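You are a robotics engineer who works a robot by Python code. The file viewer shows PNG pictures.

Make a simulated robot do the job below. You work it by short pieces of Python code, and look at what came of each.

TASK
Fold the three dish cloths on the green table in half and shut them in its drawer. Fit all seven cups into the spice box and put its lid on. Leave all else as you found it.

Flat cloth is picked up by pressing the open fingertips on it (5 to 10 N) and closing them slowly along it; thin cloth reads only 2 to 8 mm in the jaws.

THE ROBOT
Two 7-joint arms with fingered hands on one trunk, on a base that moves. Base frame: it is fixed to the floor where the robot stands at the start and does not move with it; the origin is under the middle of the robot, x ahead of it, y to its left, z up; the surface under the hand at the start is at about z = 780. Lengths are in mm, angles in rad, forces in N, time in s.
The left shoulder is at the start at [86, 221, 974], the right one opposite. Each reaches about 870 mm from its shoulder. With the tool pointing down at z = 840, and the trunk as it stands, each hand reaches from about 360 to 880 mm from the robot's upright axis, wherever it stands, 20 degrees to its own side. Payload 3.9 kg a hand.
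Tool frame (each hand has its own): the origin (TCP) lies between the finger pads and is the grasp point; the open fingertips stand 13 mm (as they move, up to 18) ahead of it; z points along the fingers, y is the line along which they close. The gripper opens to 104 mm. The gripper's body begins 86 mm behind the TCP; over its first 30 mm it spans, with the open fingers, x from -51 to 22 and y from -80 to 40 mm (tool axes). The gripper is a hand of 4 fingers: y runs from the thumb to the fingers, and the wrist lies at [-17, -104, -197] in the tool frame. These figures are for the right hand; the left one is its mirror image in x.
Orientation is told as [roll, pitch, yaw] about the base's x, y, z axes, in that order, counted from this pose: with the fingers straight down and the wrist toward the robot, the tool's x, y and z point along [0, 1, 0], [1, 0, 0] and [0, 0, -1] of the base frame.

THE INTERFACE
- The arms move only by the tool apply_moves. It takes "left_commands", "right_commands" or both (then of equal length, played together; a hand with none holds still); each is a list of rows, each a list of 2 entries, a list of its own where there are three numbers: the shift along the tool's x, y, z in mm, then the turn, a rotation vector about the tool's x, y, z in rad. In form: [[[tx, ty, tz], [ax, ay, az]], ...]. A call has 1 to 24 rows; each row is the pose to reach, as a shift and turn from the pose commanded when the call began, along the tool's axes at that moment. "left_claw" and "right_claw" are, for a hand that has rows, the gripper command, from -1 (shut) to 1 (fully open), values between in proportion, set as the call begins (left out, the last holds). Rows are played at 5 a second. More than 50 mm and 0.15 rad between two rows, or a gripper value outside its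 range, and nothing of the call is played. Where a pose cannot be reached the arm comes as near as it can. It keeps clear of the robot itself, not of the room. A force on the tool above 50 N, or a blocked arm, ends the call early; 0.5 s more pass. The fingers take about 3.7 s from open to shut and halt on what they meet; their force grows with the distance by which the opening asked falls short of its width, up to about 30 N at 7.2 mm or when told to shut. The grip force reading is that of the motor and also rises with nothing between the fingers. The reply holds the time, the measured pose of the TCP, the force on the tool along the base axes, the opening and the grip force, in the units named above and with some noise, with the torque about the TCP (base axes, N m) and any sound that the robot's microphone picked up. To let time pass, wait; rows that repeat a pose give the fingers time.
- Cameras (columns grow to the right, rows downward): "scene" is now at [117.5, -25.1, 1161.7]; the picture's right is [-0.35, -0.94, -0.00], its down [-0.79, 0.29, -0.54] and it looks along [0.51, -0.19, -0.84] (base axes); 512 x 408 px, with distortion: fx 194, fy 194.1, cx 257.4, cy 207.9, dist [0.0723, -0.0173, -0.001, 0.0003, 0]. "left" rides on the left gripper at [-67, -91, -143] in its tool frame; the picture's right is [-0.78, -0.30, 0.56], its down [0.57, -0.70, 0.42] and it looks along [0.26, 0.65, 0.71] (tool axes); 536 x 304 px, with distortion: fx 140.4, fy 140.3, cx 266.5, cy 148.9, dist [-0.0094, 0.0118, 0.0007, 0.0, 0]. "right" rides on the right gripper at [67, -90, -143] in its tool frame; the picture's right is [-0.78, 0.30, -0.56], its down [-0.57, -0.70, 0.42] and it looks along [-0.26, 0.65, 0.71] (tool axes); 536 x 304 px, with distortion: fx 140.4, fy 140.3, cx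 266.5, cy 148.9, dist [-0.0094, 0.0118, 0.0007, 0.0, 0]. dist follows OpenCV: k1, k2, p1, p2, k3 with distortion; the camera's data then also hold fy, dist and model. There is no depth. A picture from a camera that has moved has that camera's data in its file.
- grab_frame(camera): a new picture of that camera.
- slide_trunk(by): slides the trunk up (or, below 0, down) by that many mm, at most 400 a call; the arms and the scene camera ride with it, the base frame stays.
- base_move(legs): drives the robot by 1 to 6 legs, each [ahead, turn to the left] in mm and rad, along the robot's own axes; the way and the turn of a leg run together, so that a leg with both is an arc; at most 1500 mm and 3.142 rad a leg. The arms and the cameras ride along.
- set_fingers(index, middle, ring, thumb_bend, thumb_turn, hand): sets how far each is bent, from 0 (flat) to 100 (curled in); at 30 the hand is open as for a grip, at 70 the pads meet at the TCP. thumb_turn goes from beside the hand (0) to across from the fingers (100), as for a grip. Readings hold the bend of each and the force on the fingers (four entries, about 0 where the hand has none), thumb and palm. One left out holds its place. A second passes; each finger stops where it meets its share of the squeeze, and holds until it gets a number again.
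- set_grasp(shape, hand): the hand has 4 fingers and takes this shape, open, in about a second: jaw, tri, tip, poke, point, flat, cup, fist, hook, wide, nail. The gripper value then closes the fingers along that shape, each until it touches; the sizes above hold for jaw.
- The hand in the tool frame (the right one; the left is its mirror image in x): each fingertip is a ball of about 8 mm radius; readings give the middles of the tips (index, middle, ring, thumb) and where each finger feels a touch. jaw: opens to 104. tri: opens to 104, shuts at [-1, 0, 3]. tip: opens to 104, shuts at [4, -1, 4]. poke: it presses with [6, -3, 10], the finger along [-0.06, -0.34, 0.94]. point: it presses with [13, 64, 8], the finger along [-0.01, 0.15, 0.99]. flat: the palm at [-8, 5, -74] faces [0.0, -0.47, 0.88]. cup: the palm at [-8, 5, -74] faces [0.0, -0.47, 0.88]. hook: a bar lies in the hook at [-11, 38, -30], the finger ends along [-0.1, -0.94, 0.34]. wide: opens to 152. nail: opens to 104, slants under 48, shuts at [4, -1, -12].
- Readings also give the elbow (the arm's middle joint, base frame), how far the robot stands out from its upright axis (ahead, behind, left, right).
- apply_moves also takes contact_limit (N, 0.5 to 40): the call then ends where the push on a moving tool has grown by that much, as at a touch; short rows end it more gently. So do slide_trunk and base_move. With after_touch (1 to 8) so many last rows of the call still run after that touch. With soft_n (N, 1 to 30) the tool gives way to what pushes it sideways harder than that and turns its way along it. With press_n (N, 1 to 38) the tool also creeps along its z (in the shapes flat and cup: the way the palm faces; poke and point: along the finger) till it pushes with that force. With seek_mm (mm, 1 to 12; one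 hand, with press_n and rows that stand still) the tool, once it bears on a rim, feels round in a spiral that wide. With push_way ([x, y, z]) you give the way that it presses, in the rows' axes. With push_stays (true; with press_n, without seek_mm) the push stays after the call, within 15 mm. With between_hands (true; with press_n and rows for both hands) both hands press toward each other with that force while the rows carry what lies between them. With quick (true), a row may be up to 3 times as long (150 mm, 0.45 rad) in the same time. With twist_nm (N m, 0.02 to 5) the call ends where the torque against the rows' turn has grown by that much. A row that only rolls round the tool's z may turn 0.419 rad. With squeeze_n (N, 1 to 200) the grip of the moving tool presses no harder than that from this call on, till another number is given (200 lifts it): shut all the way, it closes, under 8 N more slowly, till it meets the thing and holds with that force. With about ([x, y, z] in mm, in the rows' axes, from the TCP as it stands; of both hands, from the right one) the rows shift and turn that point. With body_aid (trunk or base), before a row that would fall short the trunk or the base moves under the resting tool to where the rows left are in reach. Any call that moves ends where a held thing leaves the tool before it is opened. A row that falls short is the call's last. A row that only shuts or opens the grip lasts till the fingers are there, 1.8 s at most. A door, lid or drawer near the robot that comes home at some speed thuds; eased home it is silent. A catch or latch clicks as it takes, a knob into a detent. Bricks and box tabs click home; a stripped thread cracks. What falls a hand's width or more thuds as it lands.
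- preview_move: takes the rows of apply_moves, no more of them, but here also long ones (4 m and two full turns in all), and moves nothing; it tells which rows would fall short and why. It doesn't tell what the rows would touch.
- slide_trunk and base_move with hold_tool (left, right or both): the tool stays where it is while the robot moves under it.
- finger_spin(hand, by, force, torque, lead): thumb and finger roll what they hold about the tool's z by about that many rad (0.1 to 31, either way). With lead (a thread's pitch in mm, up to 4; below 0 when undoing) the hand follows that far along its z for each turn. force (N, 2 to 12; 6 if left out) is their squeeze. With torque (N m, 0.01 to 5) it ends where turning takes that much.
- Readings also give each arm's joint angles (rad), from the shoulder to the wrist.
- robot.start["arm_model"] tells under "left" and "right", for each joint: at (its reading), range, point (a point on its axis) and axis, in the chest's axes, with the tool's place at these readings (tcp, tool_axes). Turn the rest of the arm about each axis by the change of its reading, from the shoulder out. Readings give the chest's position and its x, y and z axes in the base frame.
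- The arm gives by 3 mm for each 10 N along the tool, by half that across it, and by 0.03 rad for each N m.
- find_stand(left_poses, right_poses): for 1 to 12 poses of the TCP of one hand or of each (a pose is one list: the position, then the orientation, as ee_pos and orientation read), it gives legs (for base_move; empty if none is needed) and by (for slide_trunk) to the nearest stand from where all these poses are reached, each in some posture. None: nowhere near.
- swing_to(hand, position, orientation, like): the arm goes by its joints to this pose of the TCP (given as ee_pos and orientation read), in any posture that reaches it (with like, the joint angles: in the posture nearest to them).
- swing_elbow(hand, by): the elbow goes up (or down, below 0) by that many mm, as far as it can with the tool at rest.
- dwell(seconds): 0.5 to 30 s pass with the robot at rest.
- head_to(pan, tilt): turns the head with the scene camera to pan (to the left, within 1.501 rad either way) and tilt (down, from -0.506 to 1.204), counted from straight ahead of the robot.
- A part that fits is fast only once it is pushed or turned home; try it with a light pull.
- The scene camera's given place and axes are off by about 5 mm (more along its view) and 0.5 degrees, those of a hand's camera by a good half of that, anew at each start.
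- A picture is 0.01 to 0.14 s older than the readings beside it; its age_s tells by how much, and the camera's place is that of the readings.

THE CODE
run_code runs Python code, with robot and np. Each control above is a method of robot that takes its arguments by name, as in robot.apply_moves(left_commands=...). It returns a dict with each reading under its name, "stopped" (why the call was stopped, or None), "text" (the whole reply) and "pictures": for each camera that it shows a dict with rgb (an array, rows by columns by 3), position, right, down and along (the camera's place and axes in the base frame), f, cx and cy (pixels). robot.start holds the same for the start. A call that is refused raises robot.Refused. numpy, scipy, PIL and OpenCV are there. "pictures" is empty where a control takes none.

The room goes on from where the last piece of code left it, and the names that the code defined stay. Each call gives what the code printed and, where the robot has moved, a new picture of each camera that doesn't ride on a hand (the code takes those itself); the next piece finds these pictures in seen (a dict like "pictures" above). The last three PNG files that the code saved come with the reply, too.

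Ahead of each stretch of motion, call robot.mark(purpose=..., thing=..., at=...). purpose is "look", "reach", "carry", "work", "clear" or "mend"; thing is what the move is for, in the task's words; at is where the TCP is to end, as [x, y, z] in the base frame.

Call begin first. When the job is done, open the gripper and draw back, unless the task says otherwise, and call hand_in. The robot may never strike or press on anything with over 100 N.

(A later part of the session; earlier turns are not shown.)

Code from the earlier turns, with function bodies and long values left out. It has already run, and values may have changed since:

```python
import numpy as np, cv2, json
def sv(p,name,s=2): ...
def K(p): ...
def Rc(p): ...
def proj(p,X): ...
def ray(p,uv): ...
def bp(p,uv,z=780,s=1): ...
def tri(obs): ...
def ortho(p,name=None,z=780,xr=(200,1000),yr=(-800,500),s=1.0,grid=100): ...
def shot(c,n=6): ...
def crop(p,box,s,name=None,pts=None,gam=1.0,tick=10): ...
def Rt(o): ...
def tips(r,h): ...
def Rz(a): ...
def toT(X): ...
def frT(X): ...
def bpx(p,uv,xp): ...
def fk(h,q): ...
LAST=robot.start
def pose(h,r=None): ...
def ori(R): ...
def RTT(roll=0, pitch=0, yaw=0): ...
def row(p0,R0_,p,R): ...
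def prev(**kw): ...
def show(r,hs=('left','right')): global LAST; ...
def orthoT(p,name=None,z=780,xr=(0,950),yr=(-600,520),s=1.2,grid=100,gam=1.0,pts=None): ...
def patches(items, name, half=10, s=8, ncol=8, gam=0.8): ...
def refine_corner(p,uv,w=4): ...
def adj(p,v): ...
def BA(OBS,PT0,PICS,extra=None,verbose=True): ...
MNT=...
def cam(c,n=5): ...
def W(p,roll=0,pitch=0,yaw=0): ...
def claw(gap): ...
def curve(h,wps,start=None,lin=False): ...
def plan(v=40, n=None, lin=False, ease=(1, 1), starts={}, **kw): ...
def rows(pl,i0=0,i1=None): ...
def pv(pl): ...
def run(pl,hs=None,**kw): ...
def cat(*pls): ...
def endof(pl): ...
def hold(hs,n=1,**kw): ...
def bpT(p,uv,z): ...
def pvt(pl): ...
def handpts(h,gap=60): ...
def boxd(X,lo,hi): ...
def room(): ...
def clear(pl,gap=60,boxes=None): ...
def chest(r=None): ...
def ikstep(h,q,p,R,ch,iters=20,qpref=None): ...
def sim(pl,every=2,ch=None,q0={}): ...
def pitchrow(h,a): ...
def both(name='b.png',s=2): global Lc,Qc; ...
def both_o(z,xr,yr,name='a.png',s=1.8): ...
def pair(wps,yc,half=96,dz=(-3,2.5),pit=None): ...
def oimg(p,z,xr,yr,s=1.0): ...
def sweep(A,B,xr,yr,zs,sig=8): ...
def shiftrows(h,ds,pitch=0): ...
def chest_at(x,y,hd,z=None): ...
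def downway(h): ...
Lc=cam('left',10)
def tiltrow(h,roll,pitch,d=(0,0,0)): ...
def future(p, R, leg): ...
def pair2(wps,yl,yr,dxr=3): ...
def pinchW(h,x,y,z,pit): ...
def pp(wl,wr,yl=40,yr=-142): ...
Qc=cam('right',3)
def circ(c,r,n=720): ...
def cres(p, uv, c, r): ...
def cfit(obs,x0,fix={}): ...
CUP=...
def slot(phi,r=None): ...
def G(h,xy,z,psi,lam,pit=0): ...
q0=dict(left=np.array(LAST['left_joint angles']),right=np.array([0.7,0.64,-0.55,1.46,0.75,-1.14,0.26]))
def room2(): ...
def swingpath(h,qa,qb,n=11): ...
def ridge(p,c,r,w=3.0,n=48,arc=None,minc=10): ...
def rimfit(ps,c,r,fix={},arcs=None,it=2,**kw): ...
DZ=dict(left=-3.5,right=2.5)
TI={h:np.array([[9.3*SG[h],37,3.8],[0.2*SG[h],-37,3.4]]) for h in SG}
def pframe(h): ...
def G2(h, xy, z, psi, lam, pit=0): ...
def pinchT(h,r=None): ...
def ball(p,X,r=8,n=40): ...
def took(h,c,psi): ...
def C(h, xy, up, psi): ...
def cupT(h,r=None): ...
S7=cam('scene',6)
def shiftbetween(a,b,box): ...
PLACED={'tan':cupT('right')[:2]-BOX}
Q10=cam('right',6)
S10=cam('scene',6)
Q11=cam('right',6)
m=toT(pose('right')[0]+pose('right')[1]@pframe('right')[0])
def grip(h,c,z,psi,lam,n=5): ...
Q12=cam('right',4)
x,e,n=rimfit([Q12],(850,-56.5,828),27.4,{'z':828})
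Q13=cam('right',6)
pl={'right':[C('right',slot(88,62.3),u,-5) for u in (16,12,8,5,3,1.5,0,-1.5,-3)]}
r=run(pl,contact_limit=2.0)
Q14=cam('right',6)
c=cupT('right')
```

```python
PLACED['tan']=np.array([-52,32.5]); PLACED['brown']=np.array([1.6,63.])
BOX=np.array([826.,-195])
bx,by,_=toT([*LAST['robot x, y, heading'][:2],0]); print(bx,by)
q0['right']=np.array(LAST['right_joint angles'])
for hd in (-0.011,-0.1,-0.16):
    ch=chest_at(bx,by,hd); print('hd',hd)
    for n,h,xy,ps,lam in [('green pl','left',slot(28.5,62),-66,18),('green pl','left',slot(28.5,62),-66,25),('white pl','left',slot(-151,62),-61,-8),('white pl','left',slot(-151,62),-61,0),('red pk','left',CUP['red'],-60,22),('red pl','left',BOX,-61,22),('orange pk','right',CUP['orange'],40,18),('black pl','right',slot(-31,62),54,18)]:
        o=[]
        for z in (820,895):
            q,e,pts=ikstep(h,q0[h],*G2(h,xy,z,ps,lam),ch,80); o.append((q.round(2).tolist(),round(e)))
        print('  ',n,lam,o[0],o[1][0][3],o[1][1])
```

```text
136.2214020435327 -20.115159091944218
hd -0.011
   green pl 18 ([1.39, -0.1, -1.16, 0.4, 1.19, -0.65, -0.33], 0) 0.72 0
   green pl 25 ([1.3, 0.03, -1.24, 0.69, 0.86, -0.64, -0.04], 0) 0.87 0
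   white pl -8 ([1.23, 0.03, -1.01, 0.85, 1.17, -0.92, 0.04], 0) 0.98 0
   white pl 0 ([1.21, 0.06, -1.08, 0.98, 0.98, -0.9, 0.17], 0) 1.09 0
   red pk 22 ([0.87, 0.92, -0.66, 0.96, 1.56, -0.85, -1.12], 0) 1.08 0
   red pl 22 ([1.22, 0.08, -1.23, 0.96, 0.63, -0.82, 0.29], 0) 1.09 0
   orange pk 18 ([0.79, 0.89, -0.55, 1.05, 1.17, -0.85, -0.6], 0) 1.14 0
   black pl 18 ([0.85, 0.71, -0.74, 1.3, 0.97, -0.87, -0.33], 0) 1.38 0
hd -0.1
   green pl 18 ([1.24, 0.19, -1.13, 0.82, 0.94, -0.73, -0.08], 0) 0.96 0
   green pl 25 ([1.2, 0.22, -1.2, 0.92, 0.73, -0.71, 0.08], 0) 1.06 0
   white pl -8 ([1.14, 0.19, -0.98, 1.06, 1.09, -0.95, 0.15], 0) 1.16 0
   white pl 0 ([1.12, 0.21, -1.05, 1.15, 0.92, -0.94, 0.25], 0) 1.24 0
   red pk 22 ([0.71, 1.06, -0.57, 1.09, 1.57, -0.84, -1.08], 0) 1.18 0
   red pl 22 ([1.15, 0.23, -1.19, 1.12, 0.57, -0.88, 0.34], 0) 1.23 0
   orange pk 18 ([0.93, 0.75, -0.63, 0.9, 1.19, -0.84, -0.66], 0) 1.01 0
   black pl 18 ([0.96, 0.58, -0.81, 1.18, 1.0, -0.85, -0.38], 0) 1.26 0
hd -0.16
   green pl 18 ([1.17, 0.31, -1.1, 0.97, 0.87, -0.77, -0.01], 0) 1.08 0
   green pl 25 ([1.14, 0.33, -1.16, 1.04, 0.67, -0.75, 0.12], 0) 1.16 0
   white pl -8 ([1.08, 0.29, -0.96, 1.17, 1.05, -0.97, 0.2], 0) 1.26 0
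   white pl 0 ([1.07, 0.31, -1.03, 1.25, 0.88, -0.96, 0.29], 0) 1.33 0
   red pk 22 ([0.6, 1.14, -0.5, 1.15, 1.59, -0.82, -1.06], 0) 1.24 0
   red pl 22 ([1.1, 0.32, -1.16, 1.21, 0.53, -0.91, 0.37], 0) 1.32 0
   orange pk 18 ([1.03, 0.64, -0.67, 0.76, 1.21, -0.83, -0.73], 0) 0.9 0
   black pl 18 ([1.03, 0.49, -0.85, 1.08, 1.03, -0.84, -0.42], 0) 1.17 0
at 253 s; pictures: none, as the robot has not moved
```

```python
p,R=pose('right')
robot.mark(purpose='clear',thing='dark brown spice cup',at=(p+[0,0,50]).tolist())
r=run({'right':[(p,R),(p+[0,0,1],R),(p+[0,0,2],R)]},right_claw=claw(62))
leg=[0,-0.11]
TI['left']=np.array([[-9.6,34,4.0],[0.4,-36.5,3.4]])
fr=future(*G2('right',(835,-378),872,45,18),leg); fl=future(*G2('left',(828,283),872,-45,18),leg)
pl=plan(v=30,right=[(p+[0,0,32],R),G2('right',(835,-175),885,10,0),fr],left=[W((660,210,903),0.03,-0.09,-0.05),W((700,265,897),0.12,-0.05,-0.25),fl])
print(len(pl['right']),pvt(pl)); print(clear(pl,66,[room2()[3]]))
robot.mark(purpose='reach',thing='green spice cup',at=G2('left',CUP['green'],818.5,-45,18)[0].tolist())
r=run(pl)
r=show(robot.base_move(legs=[leg]))
r=show(robot.set_grasp(shape='tip',hand='left'),('left',)); print(r['left_fingertips'])
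both('a.png'); S15=cam('scene',6); L15,Q15=Lc,Qc
crop(S15,(225,135,335,215),10,'b.png',gam=0.7)
t=tips(r,'left')[[0,3]]
crop(Lc,(215,95,345,245),7,'c.png',gam=0.6,pts=np.r_[ball(Lc,t[0]),ball(Lc,t[1])])
```

```text
t 254.2 stopped: None | base [128.3, -50.1, -0.236] chest z 1128.2
  right T [ 828.8 -141.1  828.7] o [0.143, 0.012, -0.229] F [-0.5 -0.3  0.1] gap 64.6 g 0.2 ff [0.0, 0.1, 0.1, 0.0, 0.0, 0.0] elbT [ 419.4 -321.5  940.9] q [0.696, 0.414, -0.6, 1.48, 0.3, -1.323, 0.998]
   {"right joints allow a turn about the tool's z of": [1.396, -1.745]}
15 every row is in reach
{'right': array([53.4, 53.6, 51.6, 48.1, 44.3, 39.5, 34.9, 30.5, 26.3, 22.2, 18.3, 14.6, 11. ,  8.6,  7.6]), 'left': array([229.6, 221.1, 207.9, 194. , 180.5, 168.6, 157.4, 146.3, 135.6, 125.1, 114.9, 105. ,  95.5,  89. ,  86.3])}
t 257.7 stopped: None | base [128.3, -50.0, -0.236] chest z 1128.2
  right T [ 874.5 -303.3  881.1] o [-0.307, -0.051, 0.763] F [-0.1 -0.3  0.9] gap 64.6 g 0.0 ff [0.1, 0.1, 0.0, 0.1, 0.0, 0.0] elbT [ 420.1 -409.5 1009. ] q [0.782, 0.778, -0.499, 1.37, 0.995, -1.037, -0.435]
  left T [792.9 359.6 873.1] o [0.305, -0.051, -0.545] F [-0.5 -0.3  0.3] gap 69.5 g 0.0 ff [0.1, 0.0, 0.1, 0.0, 0.0, 0.1] elbT [ 328.8  450.7 1033.9] q [0.45, 1.164, -0.443, 1.723, 1.005, -0.915, -0.115]
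   {"left joints allow a turn about the tool's z of": [2.793, -3.491], "right joints allow a turn about the tool's z of": [2.618, -0.873]}
t 259.0 stopped: None | base [124.1, -48.7, -0.343] chest z 1128.1
  left T [830.4 284.7 873.2] o [0.305, -0.05, -0.653] F [-0.5 -0.1  0.4] gap 69.5 g 0.1 ff [0.0, 0.0, 0.0, 0.0, 0.1, 0.0] elbT [ 379.2  427.4 1033.9] q [0.452, 1.162, -0.443, 1.721, 1.005, -0.915, -0.115]
  right T [ 838.8 -383.   880.7] o [-0.305, -0.053, 0.653] F [-0.5 -0.2  1. ] gap 64.6 g 0.0 ff [0.0, 0.0, 0.1, 0.0, 0.0, 0.0] elbT [ 375.3 -438.5 1008. ] q [0.78, 0.778, -0.499, 1.374, 0.993, -1.037, -0.433]
t 259.9 stopped: None | base [124.1, -48.7, -0.343] chest z 1128.1
  left T [830.6 284.8 872.8] o [0.305, -0.05, -0.653] F [-0.5 -0.3  0.1] gap 102.1 g 0.1 ff [0.1, 0.1, 0.1, 0.0, 0.0, 0.0] elbT [ 379.3  426.4 1034.2] q [0.452, 1.162, -0.443, 1.721, 1.005, -0.915, -0.115]
[[-11.9, 55.2, 4.1], [11.0, -3.8, -44.1], [29.6, -8.2, -48.9], [0.4, -59.8, 1.1]]
at 260 s; pictures: scene, a.png, b.png, c.png
```

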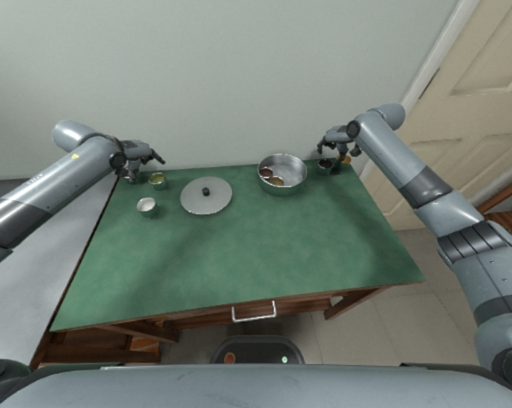

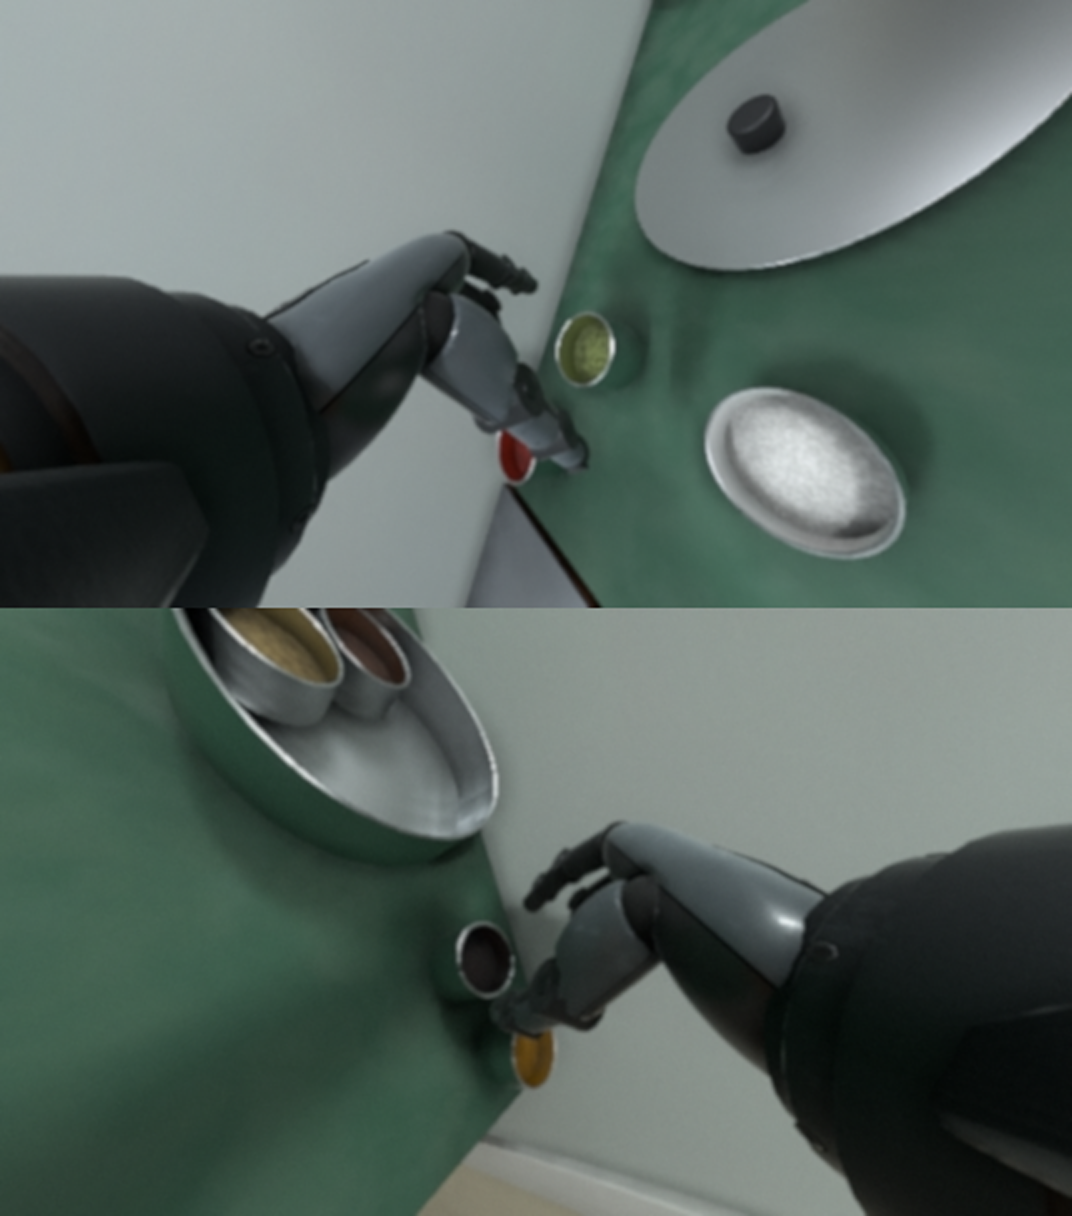

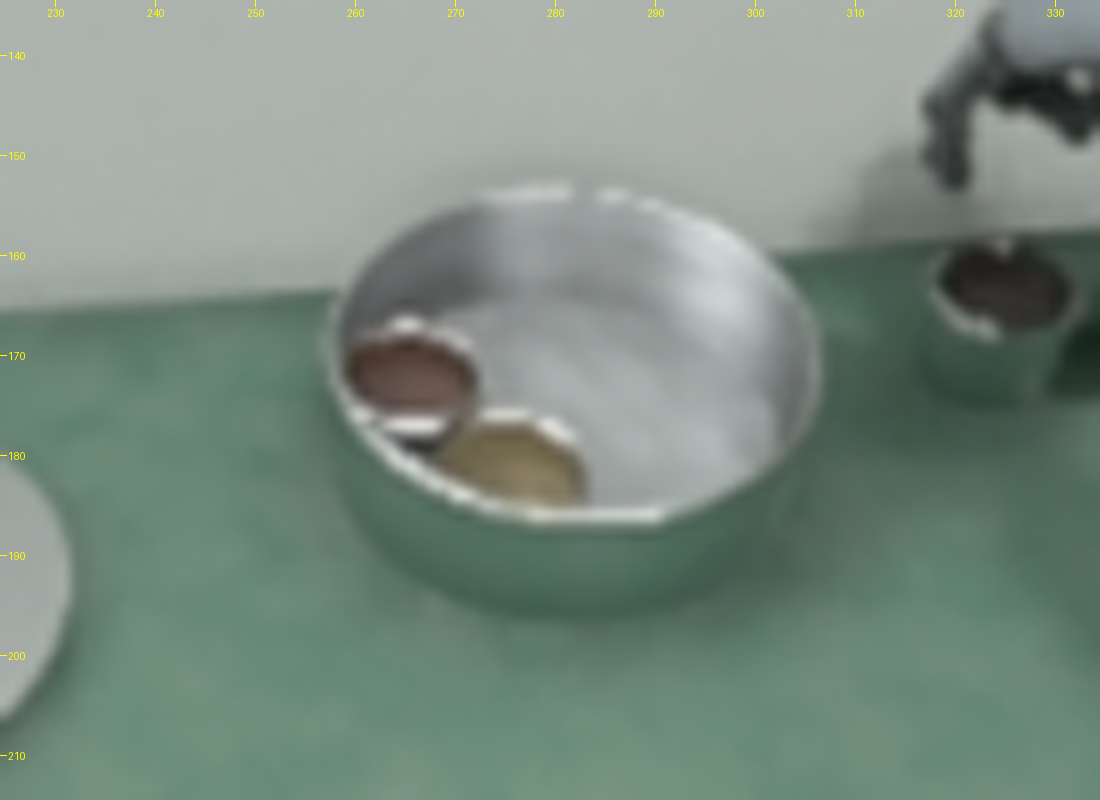

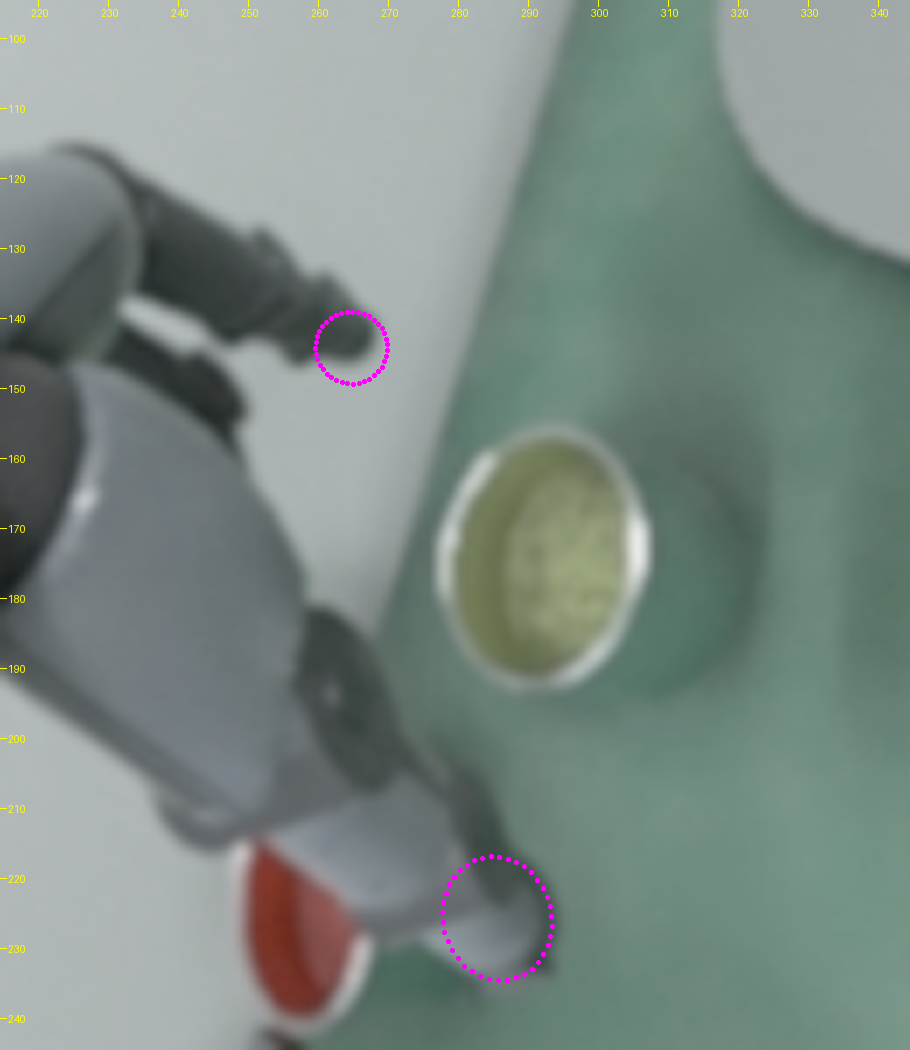

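```python
for z in (820,822.3,825): print(z,'green',rimfit([L15],(846,279,z),27.5,{'z':z}),'white',rimfit([L15],(720,288,z),27.5,{'z':z},minc=4))
print('red',rimfit([L15],(884,382,822.3),27.5,{'z':822.3,'r':27.5}))
for z in (826,828.3,831): print(z,'black',rimfit([Q15],(853,-376,z),27.5,{'z':z}),'orange',rimfit([Q15],(875,-459,z),27.5,{'z':z}))
print('S green',rimfit([S15],(846,279,825.8),27.6,{'z':825.8},minc=3),'white',rimfit([S15],(720,288,825.8),27.6,{'z':825.8},minc=3),'box',rimfit([S15],(826,-192,838.5),92,{'z':838.5},n=90,minc=4))
crop(L15,(305,0,536,150),5,'a.png',gam=0.8)
crop(Q15,(70,0,270,140),5.5,'b.png',gam=0.8)
```

```text
820 green (array([844.1, 274.8, 820. ,  28.7]), 0.11, [48]) white (array([718.3, 286.6, 820. ,  27.6]), 0.27, [14])
822.3 green (array([841.9, 274.6, 822.3,  28.3]), 0.1, [48]) white (array([718. , 286.2, 822.3,  27.2]), 0.21, [13])
825 green (array([839.4, 274.3, 825. ,  27.9]), 0.1, [48]) white (array([716.5, 285.2, 825. ,  26.5]), 0.01, [4])
red (array([883.9, 379.2, 822.3,  27.5]), 0.3, [16])
826 black (array([ 851.3, -379.5,  826. ,   27.8]), 0.08, [44]) orange (array([ 873.8, -464.5,  826. ,   28.4]), 0.05, [9])
828.3 black (array([ 849.1, -379.2,  828.3,   27.4]), 0.1, [44]) orange (array([ 871.8, -463. ,  828.3,   28.4]), 0.03, [9])
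831 black (array([ 846.6, -378.8,  831. ,   27. ]), 0.09, [44]) orange (array([ 869.6, -461.4,  831. ,   28.6]), 0.03, [7])
S green (array([840. , 274. , 825.8,  27.4]), 0.48, [41]) white (array([716.6, 283.6, 825.8,  24.8]), 0.21, [34]) box (array([ 825.8, -192. ,  838.5,   91.6]), 0.2, [56])
at 260 s; pictures: a.png, b.png
```

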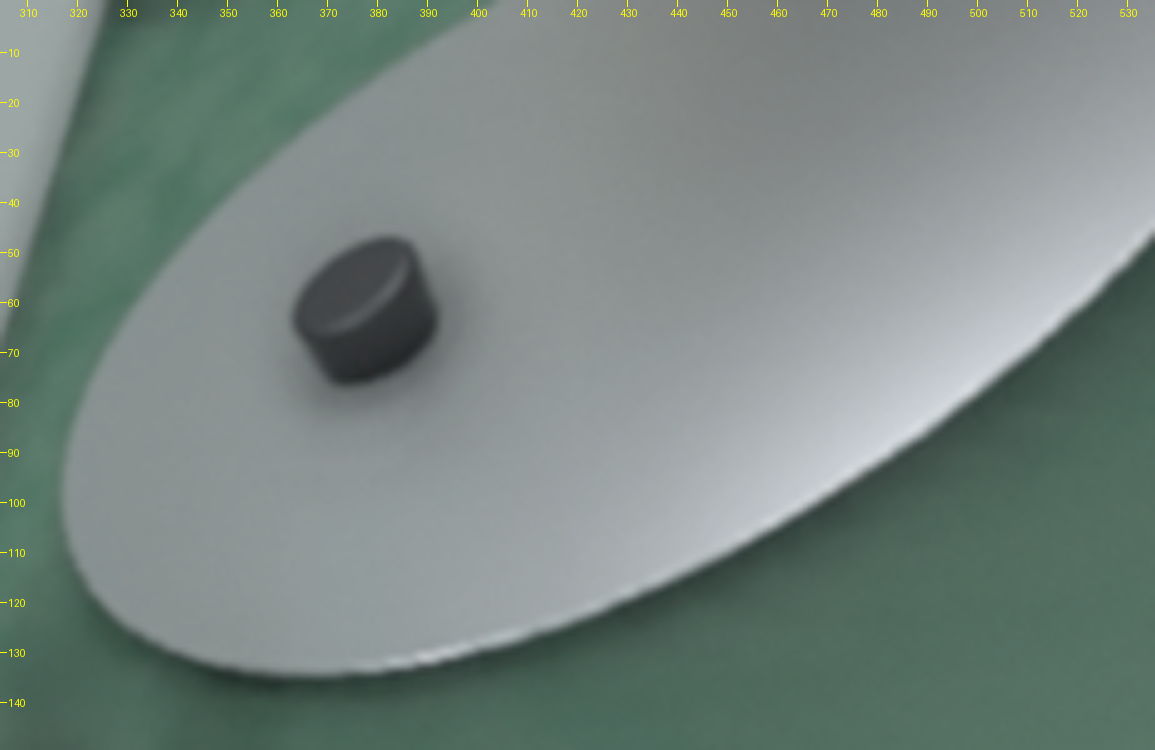

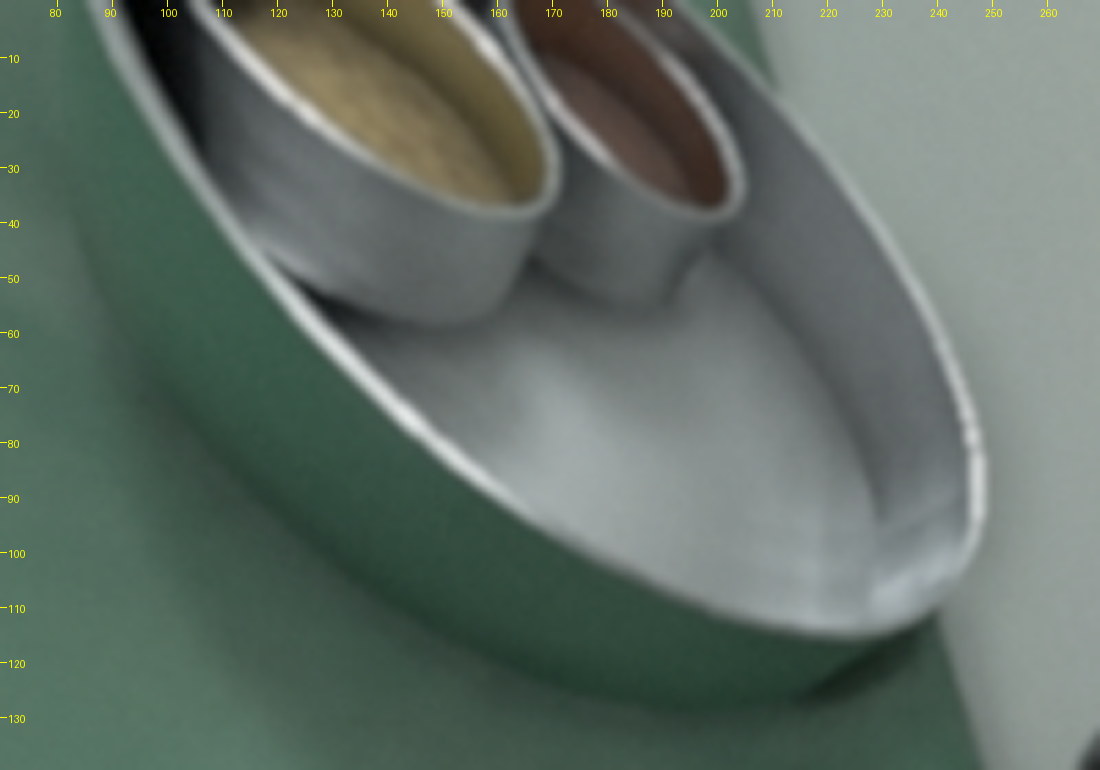

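```python
c=(841.3,274.6)
pl=plan(v=15,left=[G2('left',c,848,-47,18),G2('left',c,819,-48,18)])
print(len(pl['left']),pvt(pl))
robot.mark(purpose='reach',thing='green spice cup',at=pl['left'][-1][0].tolist())
r=run(pl,left_claw=claw(73))
L16=cam('left',6); S16=cam('scene',5)
m=toT(pose('left')[0]+pose('left')[1]@pframe('left')[0]); print('pinch',m,r['left_fingertips'])
print(rimfit([L15,L16],(c[0],c[1],823),27.5),rimfit([L16],(c[0],c[1],822.3),27.5,{'z':822.3}))
t=tips(r,'left')[[0,3]]
crop(L16,(215,105,335,245),7,'a.png',gam=0.7,pts=np.r_[ball(L16,t[0]),ball(L16,t[1])])
crop(S16,(120,145,190,205),14,'b.png',gam=0.7,pts=np.r_[ball(S16,t[0]),ball(S16,t[1])])
```

```text
6 every row is in reach
t 261.6 stopped: None | base [124.1, -48.7, -0.343] chest z 1128.1
  left T [844.2 276.8 820.1] o [0.311, -0.049, -0.705] F [-0.4 -0.2  0.4] gap 73.1 g 0.1 ff [0.1, 0.0, 0.0, 0.1, 0.0, 0.1] elbT [ 389.3  410.2 1012.1] q [0.473, 1.066, -0.517, 1.599, 0.984, -0.827, -0.218]
   {"left joints allow a turn about the tool's z of": [1.571, -3.142]}
pinch [841.3 275.  815.1] [[-11.2, 43.6, 4.5], [11.4, -3.0, -45.3], [29.8, -7.7, -54.4], [-1.0, -46.2, 3.3]]
(array([843.1, 274.9, 821. ,  28.6]), 0.18, [48, 28]) (array([841.5, 275.1, 822.3,  28.5]), 0.15, [28])
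at 262 s; pictures: scene, a.png, b.png
```

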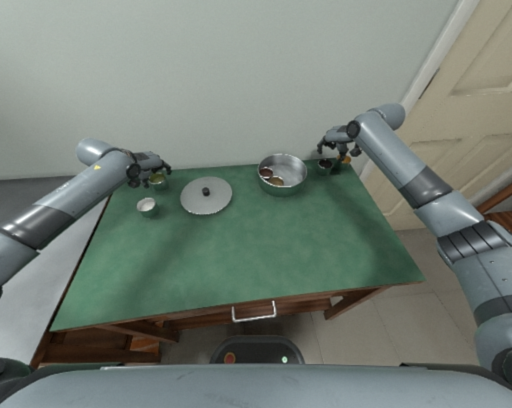

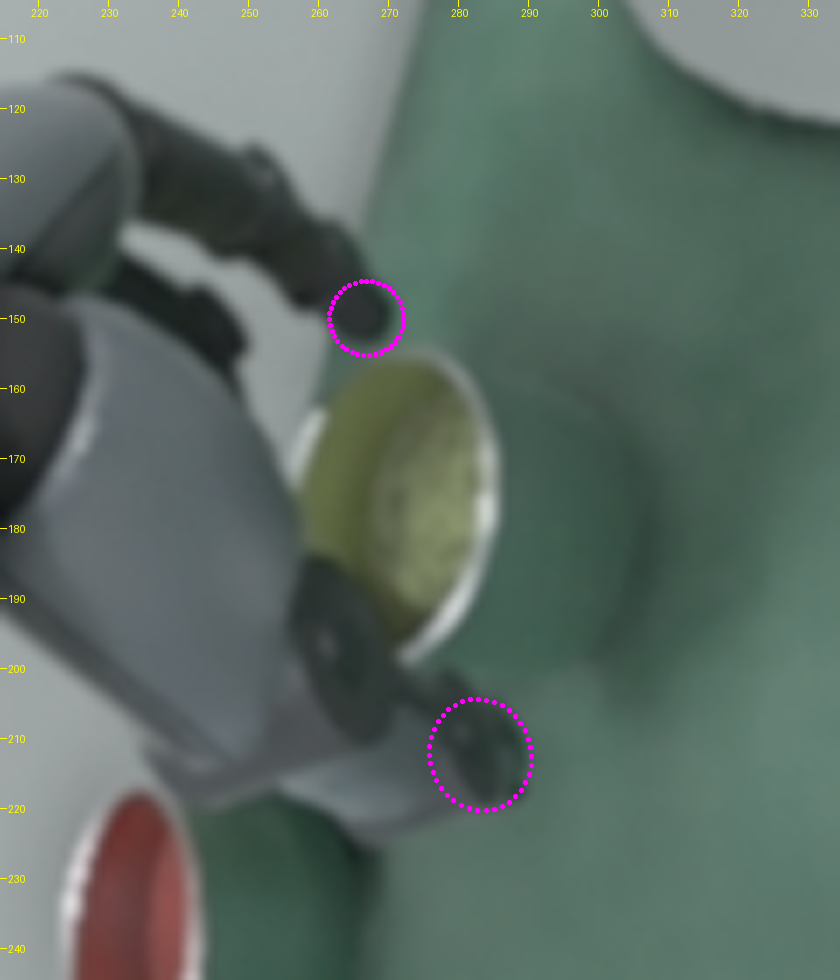

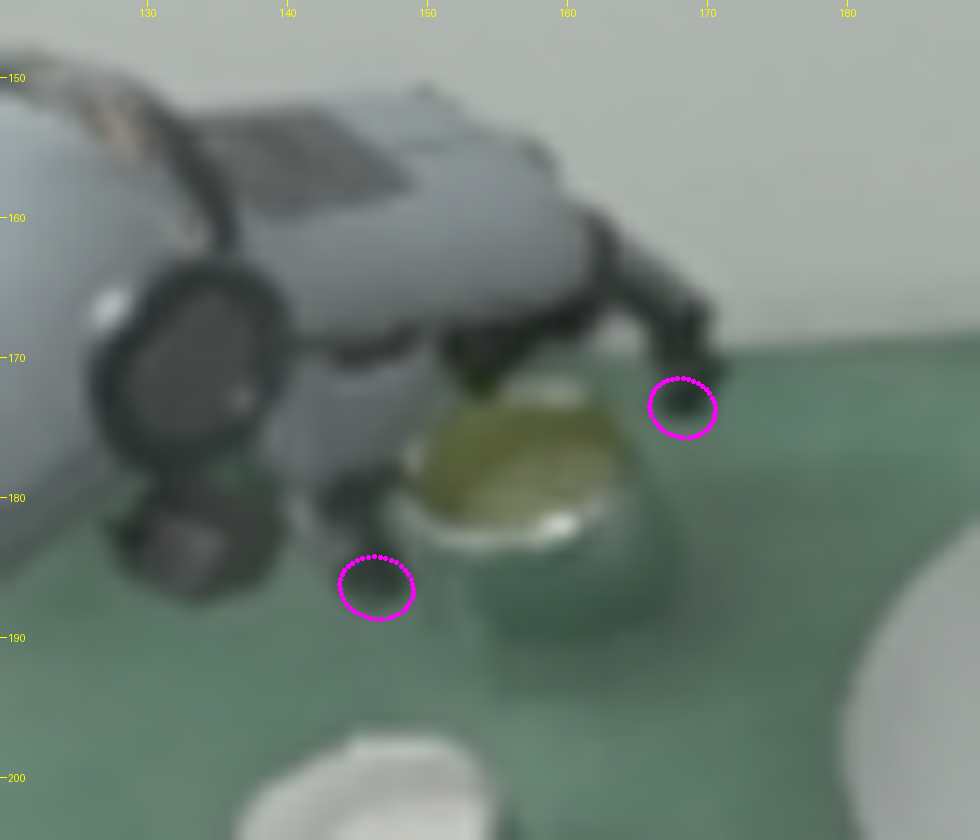

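```python
r=grip('left',(841.5,275),819,-48,18)
assert r['left_grip_force']>7 and r['left_finger_gap']>47
L17=cam('left',4); x,e,n=rimfit([L17],(841.5,275,822.3),28.3,{'z':822.3}); print(x,e,n)
took('left',(x[0],x[1],822.3),-48)
BOX=np.array([826.,-192])
pl=plan(v=42,left=[C('left',(841,268),32,-48),C('left',(840,190),72,-51),C('left',(850,0),84,-59),C('left',slot(28.5,57),76,-66)])
print(len(pl['left']),pvt(pl))
robot.mark(purpose='carry',thing='green spice cup',at=C('left',slot(28.5,62),3,-66)[0].tolist())
r=run(pl); print(cupT('left'),r['left_touch'])
L18=cam('left',6); S18=cam('scene',4); Q18=cam('right',6)
crop(L18,(190,90,420,304),4.5,'a.png',gam=0.7)
c=cupT('left')
print('cup',rimfit([L18],c,28.3,{'z':c[2]},minc=4),'box',rimfit([L18],(826,-192,835),92,{'z':835},n=90,minc=4))
for k,v in PLACED.items(): print(k,rimfit([L18],(*(BOX+v),825),28,{'z':825},minc=4))
orthoT(L18,'b.png',825,(710,940),(-300,-70),4,25,gam=0.8)
crop(Q18,(70,0,300,140),5,'c.png',gam=0.8)
```

```text
t 263.1 stopped: None | base [124.1, -48.7, -0.343] chest z 1128.1
  left T [844.3 276.9 820.2] o [0.311, -0.049, -0.705] F [-0.5 -0.1  0.4] gap 50.8 g 10.1 ff [9.4, 0.0, 0.0, 0.1, 9.2, 0.0] elbT [ 389.3  410.2 1012.1] q [0.473, 1.068, -0.517, 1.599, 0.984, -0.827, -0.218]
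   {"left joints allow a turn about the tool's z of": [1.571, -3.142]}
[[-9.4, 32.2, 3.6], [10.2, -2.6, -53.3], [29.6, -6.5, -61.9], [0.8, -35.0, 2.9]] [[-8.8, 27.5, 3.6], None, None, [-1.4, -29.1, 3.3]]
[843.3 274.5 822.3  28.2] 0.23 [25]
14 every row is in reach
t 266.5 stopped: None | base [124.1, -48.7, -0.343] chest z 1128.1
  left T [ 875.9 -162.6  898.9] o [0.314, -0.054, -1.018] F [-0.3 -0.1 -0.4] gap 50.9 g 9.8 ff [9.1, 0.0, 0.0, 0.0, 9.0, 0.0] elbT [ 521.1  147.9 1043.9] q [1.187, 0.264, -0.888, 1.056, 0.775, -0.976, -0.051]
   {"left joints allow a turn about the tool's z of": [0.524, -1.571]}
[ 874.1 -164.6  901. ] [[-7.6, 26.7, 3.5], None, None, [-2.7, -29.2, 3.1]]
cup (array([ 873.2, -163.3,  901. ,   28.7]), 0.4, [23]) box (array([ 825.1, -193.3,  835. ,   93.9]), 0.47, [60])
tan (array([ 771.4, -161.2,  825. ,   27.9]), 0.18, [41])
brown (array([ 826. , -131.2,  825. ,   28. ]), 0.14, [35])
at 266 s; pictures: scene, a.png, b.png, c.png
```

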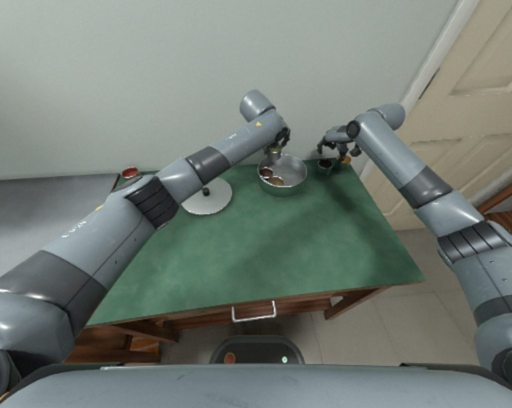

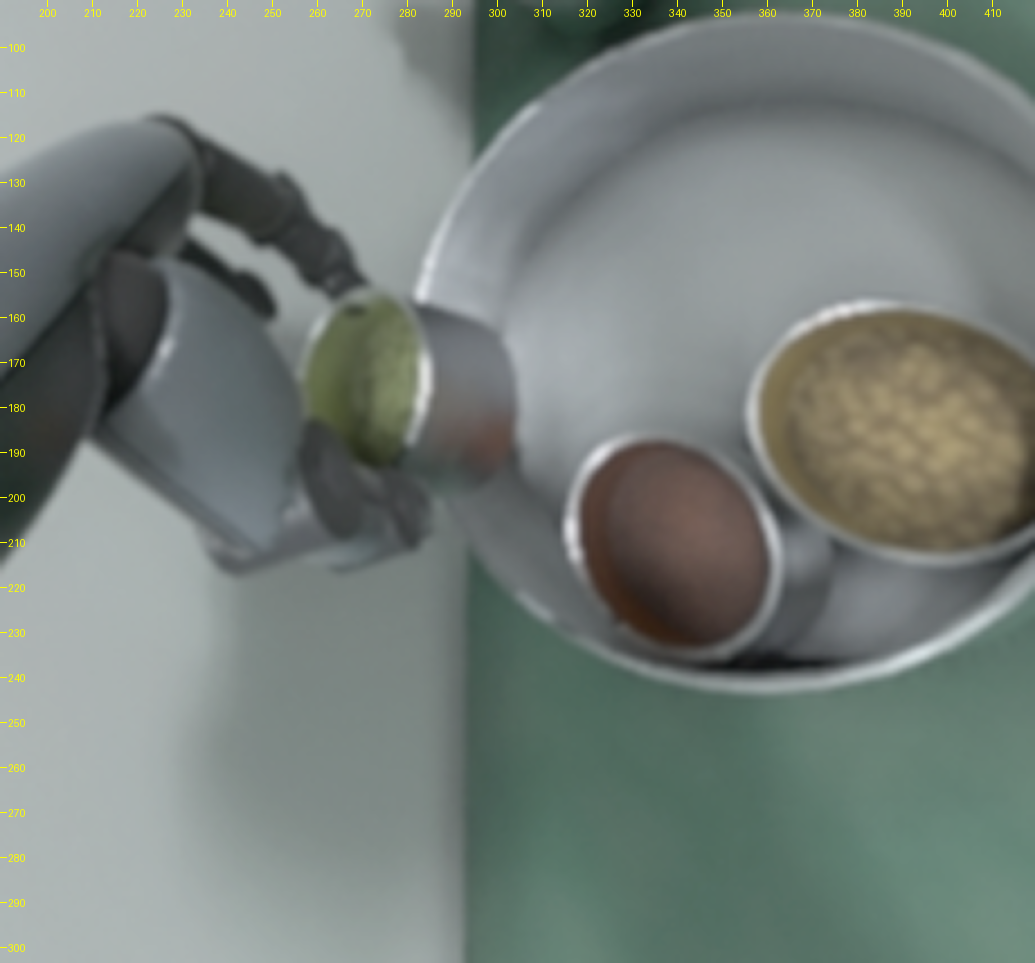

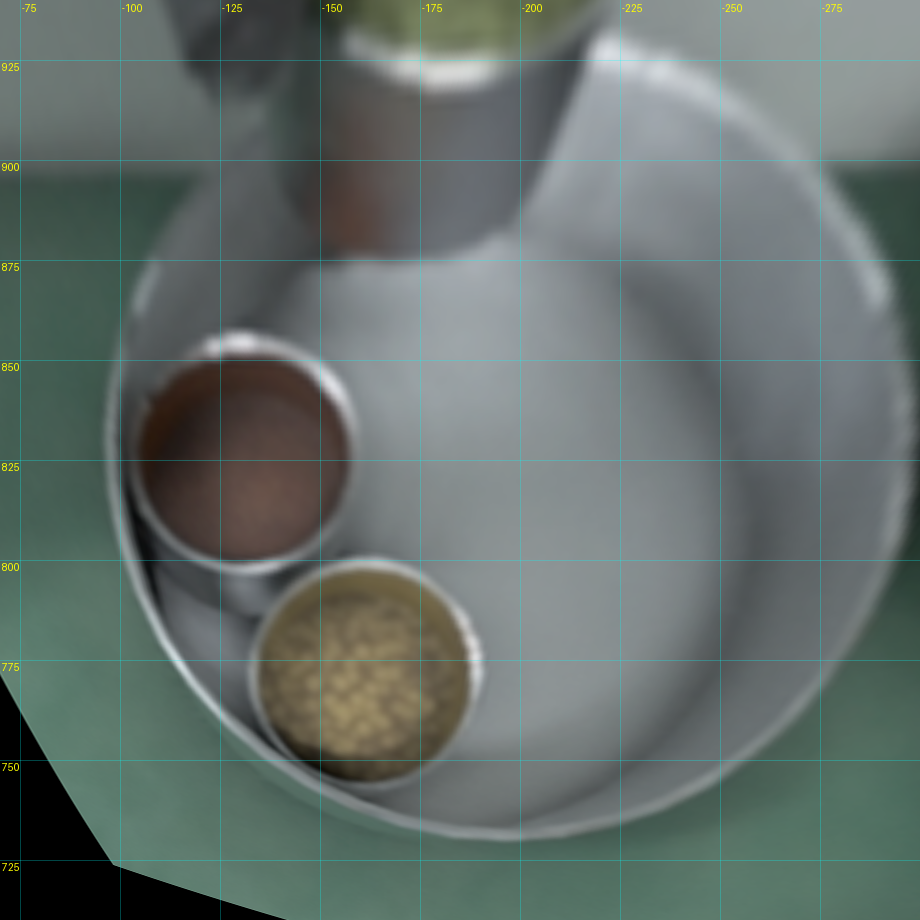

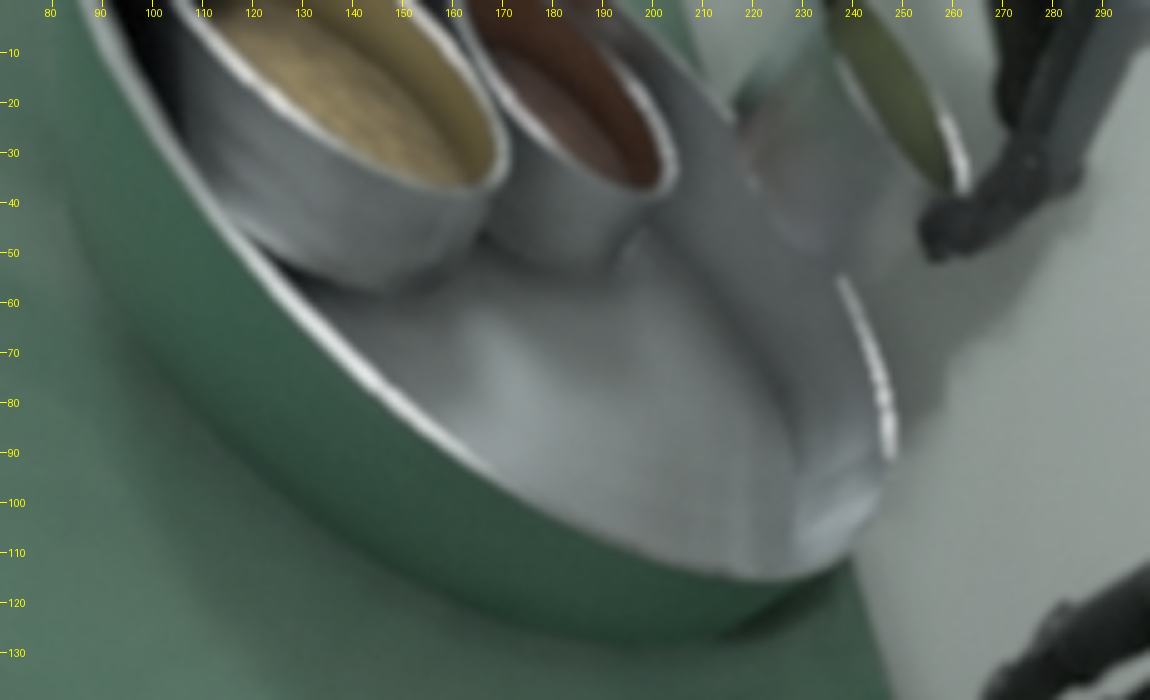

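```python
def readj(p,k,v):
    q=adj(p['raw'],v); q['raw']=p['raw']; return q
c=cupT('left')
for al in (-4.3,-1,1,3):
    v=MNT['L'].copy(); v[2]=al
    a,b,d=readj(L18,'L',v),readj(L15,'L',v),readj(L16,'L',v)
    print(al,'cup',rimfit([a],c,28,{'z':c[2]},minc=4)[0],'box',rimfit([a],(826,-192,835),92,{'z':835},n=90,minc=4)[:2],'tan',rimfit([a],(771,-161,825),28,{'z':825},minc=4)[0],'brown',rimfit([a],(826,-131,825),28,{'z':825},minc=4)[0])
    print('     green',rimfit([b],(842,275,822.3),28,{'z':822.3})[0],rimfit([d],(842,275,822.3),28,{'z':822.3})[0],'white',rimfit([b],(718,286,822.3),27.5,{'z':822.3},minc=2)[0])
print('S',rimfit([S18],(826,-192,838.5),92,{'z':838.5},n=90,minc=4),rimfit([S18],(874,-164,904.5),27.6,{'z':904.5},minc=3))
crop(S18,(250,120,320,200),11,'a.png',gam=0.7,pts=frT(circ(c+[0,0,3.5],27.6,24)))
```

```text
-4.3 cup [ 873.2 -163.3  901.    28.7] box (array([ 825.1, -193.3,  835. ,   93.9]), 0.47) tan [ 771.5 -161.2  825.    27.9] brown [ 826.  -131.2  825.    28. ]
     green [841.9 274.6 822.3  28.3] [841.5 275.1 822.3  28.5] white [717.8 286.1 822.3  27.2]
-1 cup [ 873.2 -164.2  901.    28. ] box (array([ 826.5, -193.8,  835. ,   92.9]), 0.47) tan [ 771.8 -161.8  825.    28.8] brown [ 827.6 -132.3  825.    27.7]
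     green [842.9 274.3 822.3  28. ] [841.9 274.6 822.3  28.1] white [718.9 286.1 822.3  27.8]
1 cup [ 873.5 -164.4  901.    28. ] box (array([ 827.5, -194.1,  835. ,   92.3]), 0.47) tan [ 773.1 -162.3  825.    28.7] brown [ 828.6 -132.8  825.    27.7]
     green [843.5 274.1 822.3  27.8] [842.1 274.2 822.3  27.8] white [720.3 285.8 822.3  27.6]
3 cup [ 873.1 -165.2  901.    27.2] box (array([ 828.8, -194.4,  835. ,   91.8]), 0.5) tan [ 773.5 -162.   825.    28.5] brown [ 829.  -130.3  825.    29.6]
     green [844.  273.9 822.3  27.6] [842.3 273.9 822.3  27.5] white [721.8 285.4 822.3  27.3]
S (array([ 826.1, -192.1,  838.5,   92. ]), 0.25, [59]) (array([ 875.5, -162.7,  904.5,   31.9]), 0.49, [20])
at 266 s; pictures: a.png
```

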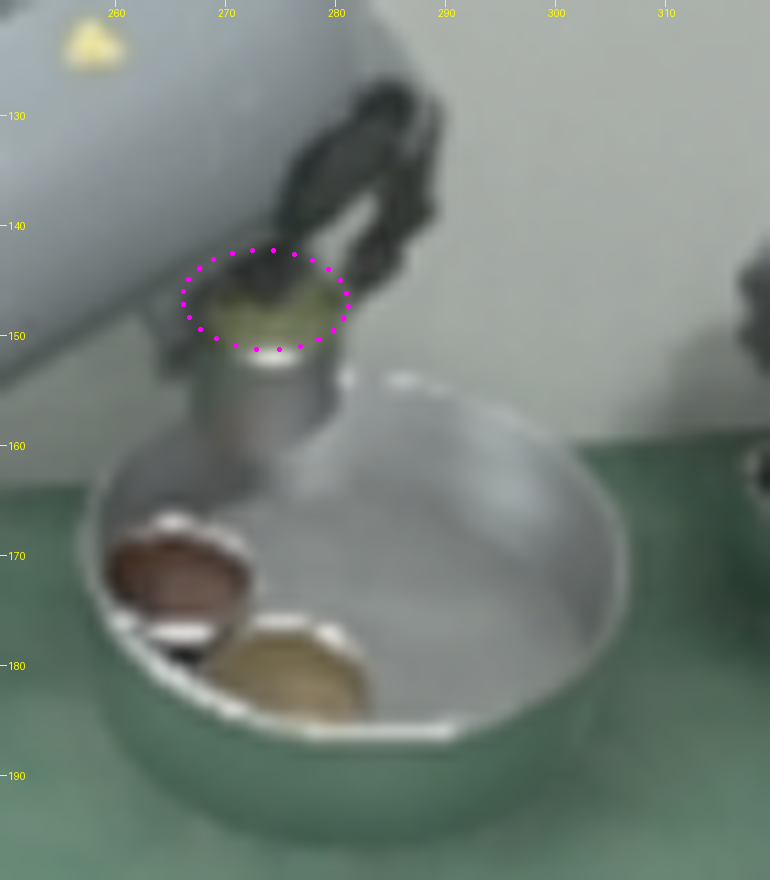

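```python
MNT['L'][2]=1.5
BOX=np.array([827.3,-193.8])
pl=plan(v=20,left=[C('left',slot(28.5,58),48,-66),C('left',slot(28.5,61),21,-66)]); r=run(pl)
L19=cam('left',6); c=cupT('left'); print(c)
def survey(p,h,names):
    dz=DZ[h]; c=cupT(h)
    x,e,n=rimfit([p],(*BOX,838.5+dz),92,{'z':838.5+dz},n=90,minc=4); B=x[:2]; print('box',x,e,n)
    x,e,n=rimfit([p],c,27.6,{'z':c[2],'r':27.6},minc=4); d=x[:2]-B; print('held',x,e,n,'rel',d,'r %.1f phi %.1f'%(np.hypot(*d),np.degrees(np.arctan2(d[1],d[0]))))
    for k in names:
        try:
            x,e,n=rimfit([p],(*(B+PLACED[k]),828.5+dz),27.6,{'z':828.5+dz,'r':27.6},minc=4); d=x[:2]-B; print(k,x,e,n,'rel',d,'r %.1f phi %.1f'%(np.hypot(*d),np.degrees(np.arctan2(d[1],d[0]))))
        except Exception as ex: print(k,'no fit')
    return B
survey(L19,'left',['tan','brown'])
crop(L19,(220,60,500,304),4,'a.png',gam=0.7)
```

```text
t 268.5 stopped: None | base [124.1, -48.7, -0.343] chest z 1127.7
  left T [ 882.6 -163.   841.9] o [0.307, -0.047, -1.026] F [-0.8 -0.3 -0.3] gap 50.9 g 10.3 ff [9.1, 0.0, 0.0, 0.0, 9.1, 0.0] elbT [ 515.2  134.5 1034. ] q [1.171, 0.209, -0.958, 0.909, 0.808, -0.841, -0.094]
   {"left joints allow a turn about the tool's z of": [0.349, -1.396]}
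[ 880.9 -165.   844. ]
box [ 828.3 -193.7  835.    92.4] 0.51 [59]
held [ 880.4 -164.8  844.    27.6] 0.38 [23] rel [52.1 28.8] r 59.6 phi 28.9
tan [ 775.  -162.3  825.    27.6] 0.7 [39] rel [-53.3  31.4] r 61.8 phi 149.5
brown [ 828.1 -132.6  825.    27.6] 0.16 [41] rel [-0.1 61.1] r 61.1 phi 90.1
at 269 s; pictures: scene, a.png
```

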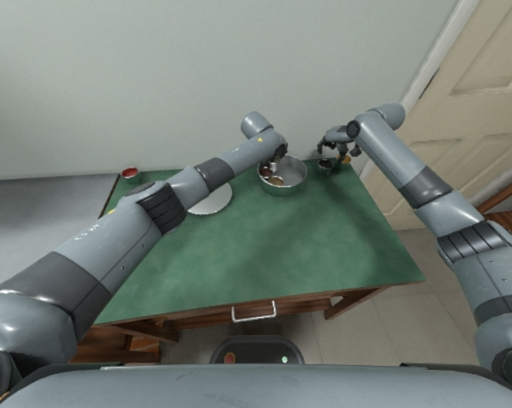

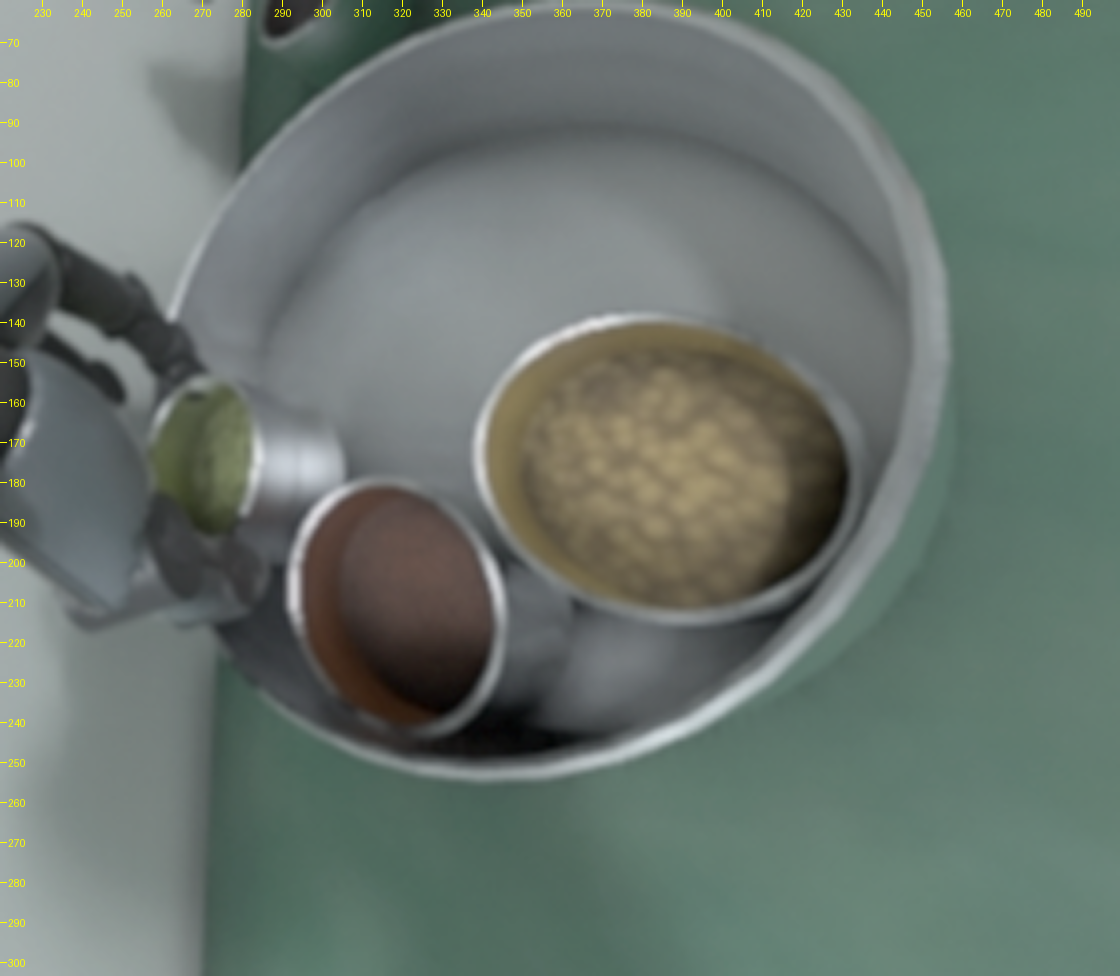

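```python
BOX=np.array([828.8,-193.8])
pl={'left':[C('left',slot(29,rr),u,-66) for rr,u in [(61,17),(62,13),(62.2,9),(62.2,6),(62.2,4),(62.2,2.5),(62.2,1),(62.2,-.5),(62.2,-2)]]}
r=run(pl,contact_limit=2.0); print(cupT('left'),r['left_touch'])
L20=cam('left',6); survey(L20,'left',['tan','brown'])
crop(L20,(220,60,500,304),4,'a.png',gam=0.7)
```

```text
t 269.5 stopped: stopped in row 2 (left hand): the force on the tool changed by as much as was asked; the commanded pose now lies on the row's line, as far along as the tool got | base [124.1, -48.7, -0.343] chest z 1127.7
  left T [ 882.9 -162.4  840. ] o [0.314, -0.052, -1.018] F [-2.4 -1.1 -0.7] gap 50.9 g 10.1 ff [9.5, 0.0, 0.0, 0.0, 9.0, 0.1] elbT [ 513.6  135.8 1031. ] q [1.161, 0.211, -0.96, 0.916, 0.785, -0.834, -0.075]
   {"left joints allow a turn about the tool's z of": [0.349, -1.222], 'stopped in row 2 (left hand)': "the force on the tool changed by as much as was asked; the commanded pose now lies on the row's line, as far along as the tool got"}
[ 881.1 -164.4  842.1] [[-7.6, 26.7, 3.4], None, None, [-1.9, -29.2, 3.2]]
box [ 828.2 -193.7  835.    92.2] 0.42 [54]
held [ 880.3 -165.2  842.1   27.6] 0.29 [25] rel [52.1 28.5] r 59.4 phi 28.7
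tan [ 774.9 -162.4  825.    27.6] 0.75 [40] rel [-53.2  31.3] r 61.8 phi 149.6
brown [ 828.1 -132.7  825.    27.6] 0.18 [41] rel [-0.1 61.1] r 61.1 phi 90.1
at 270 s; pictures: scene, a.png
```

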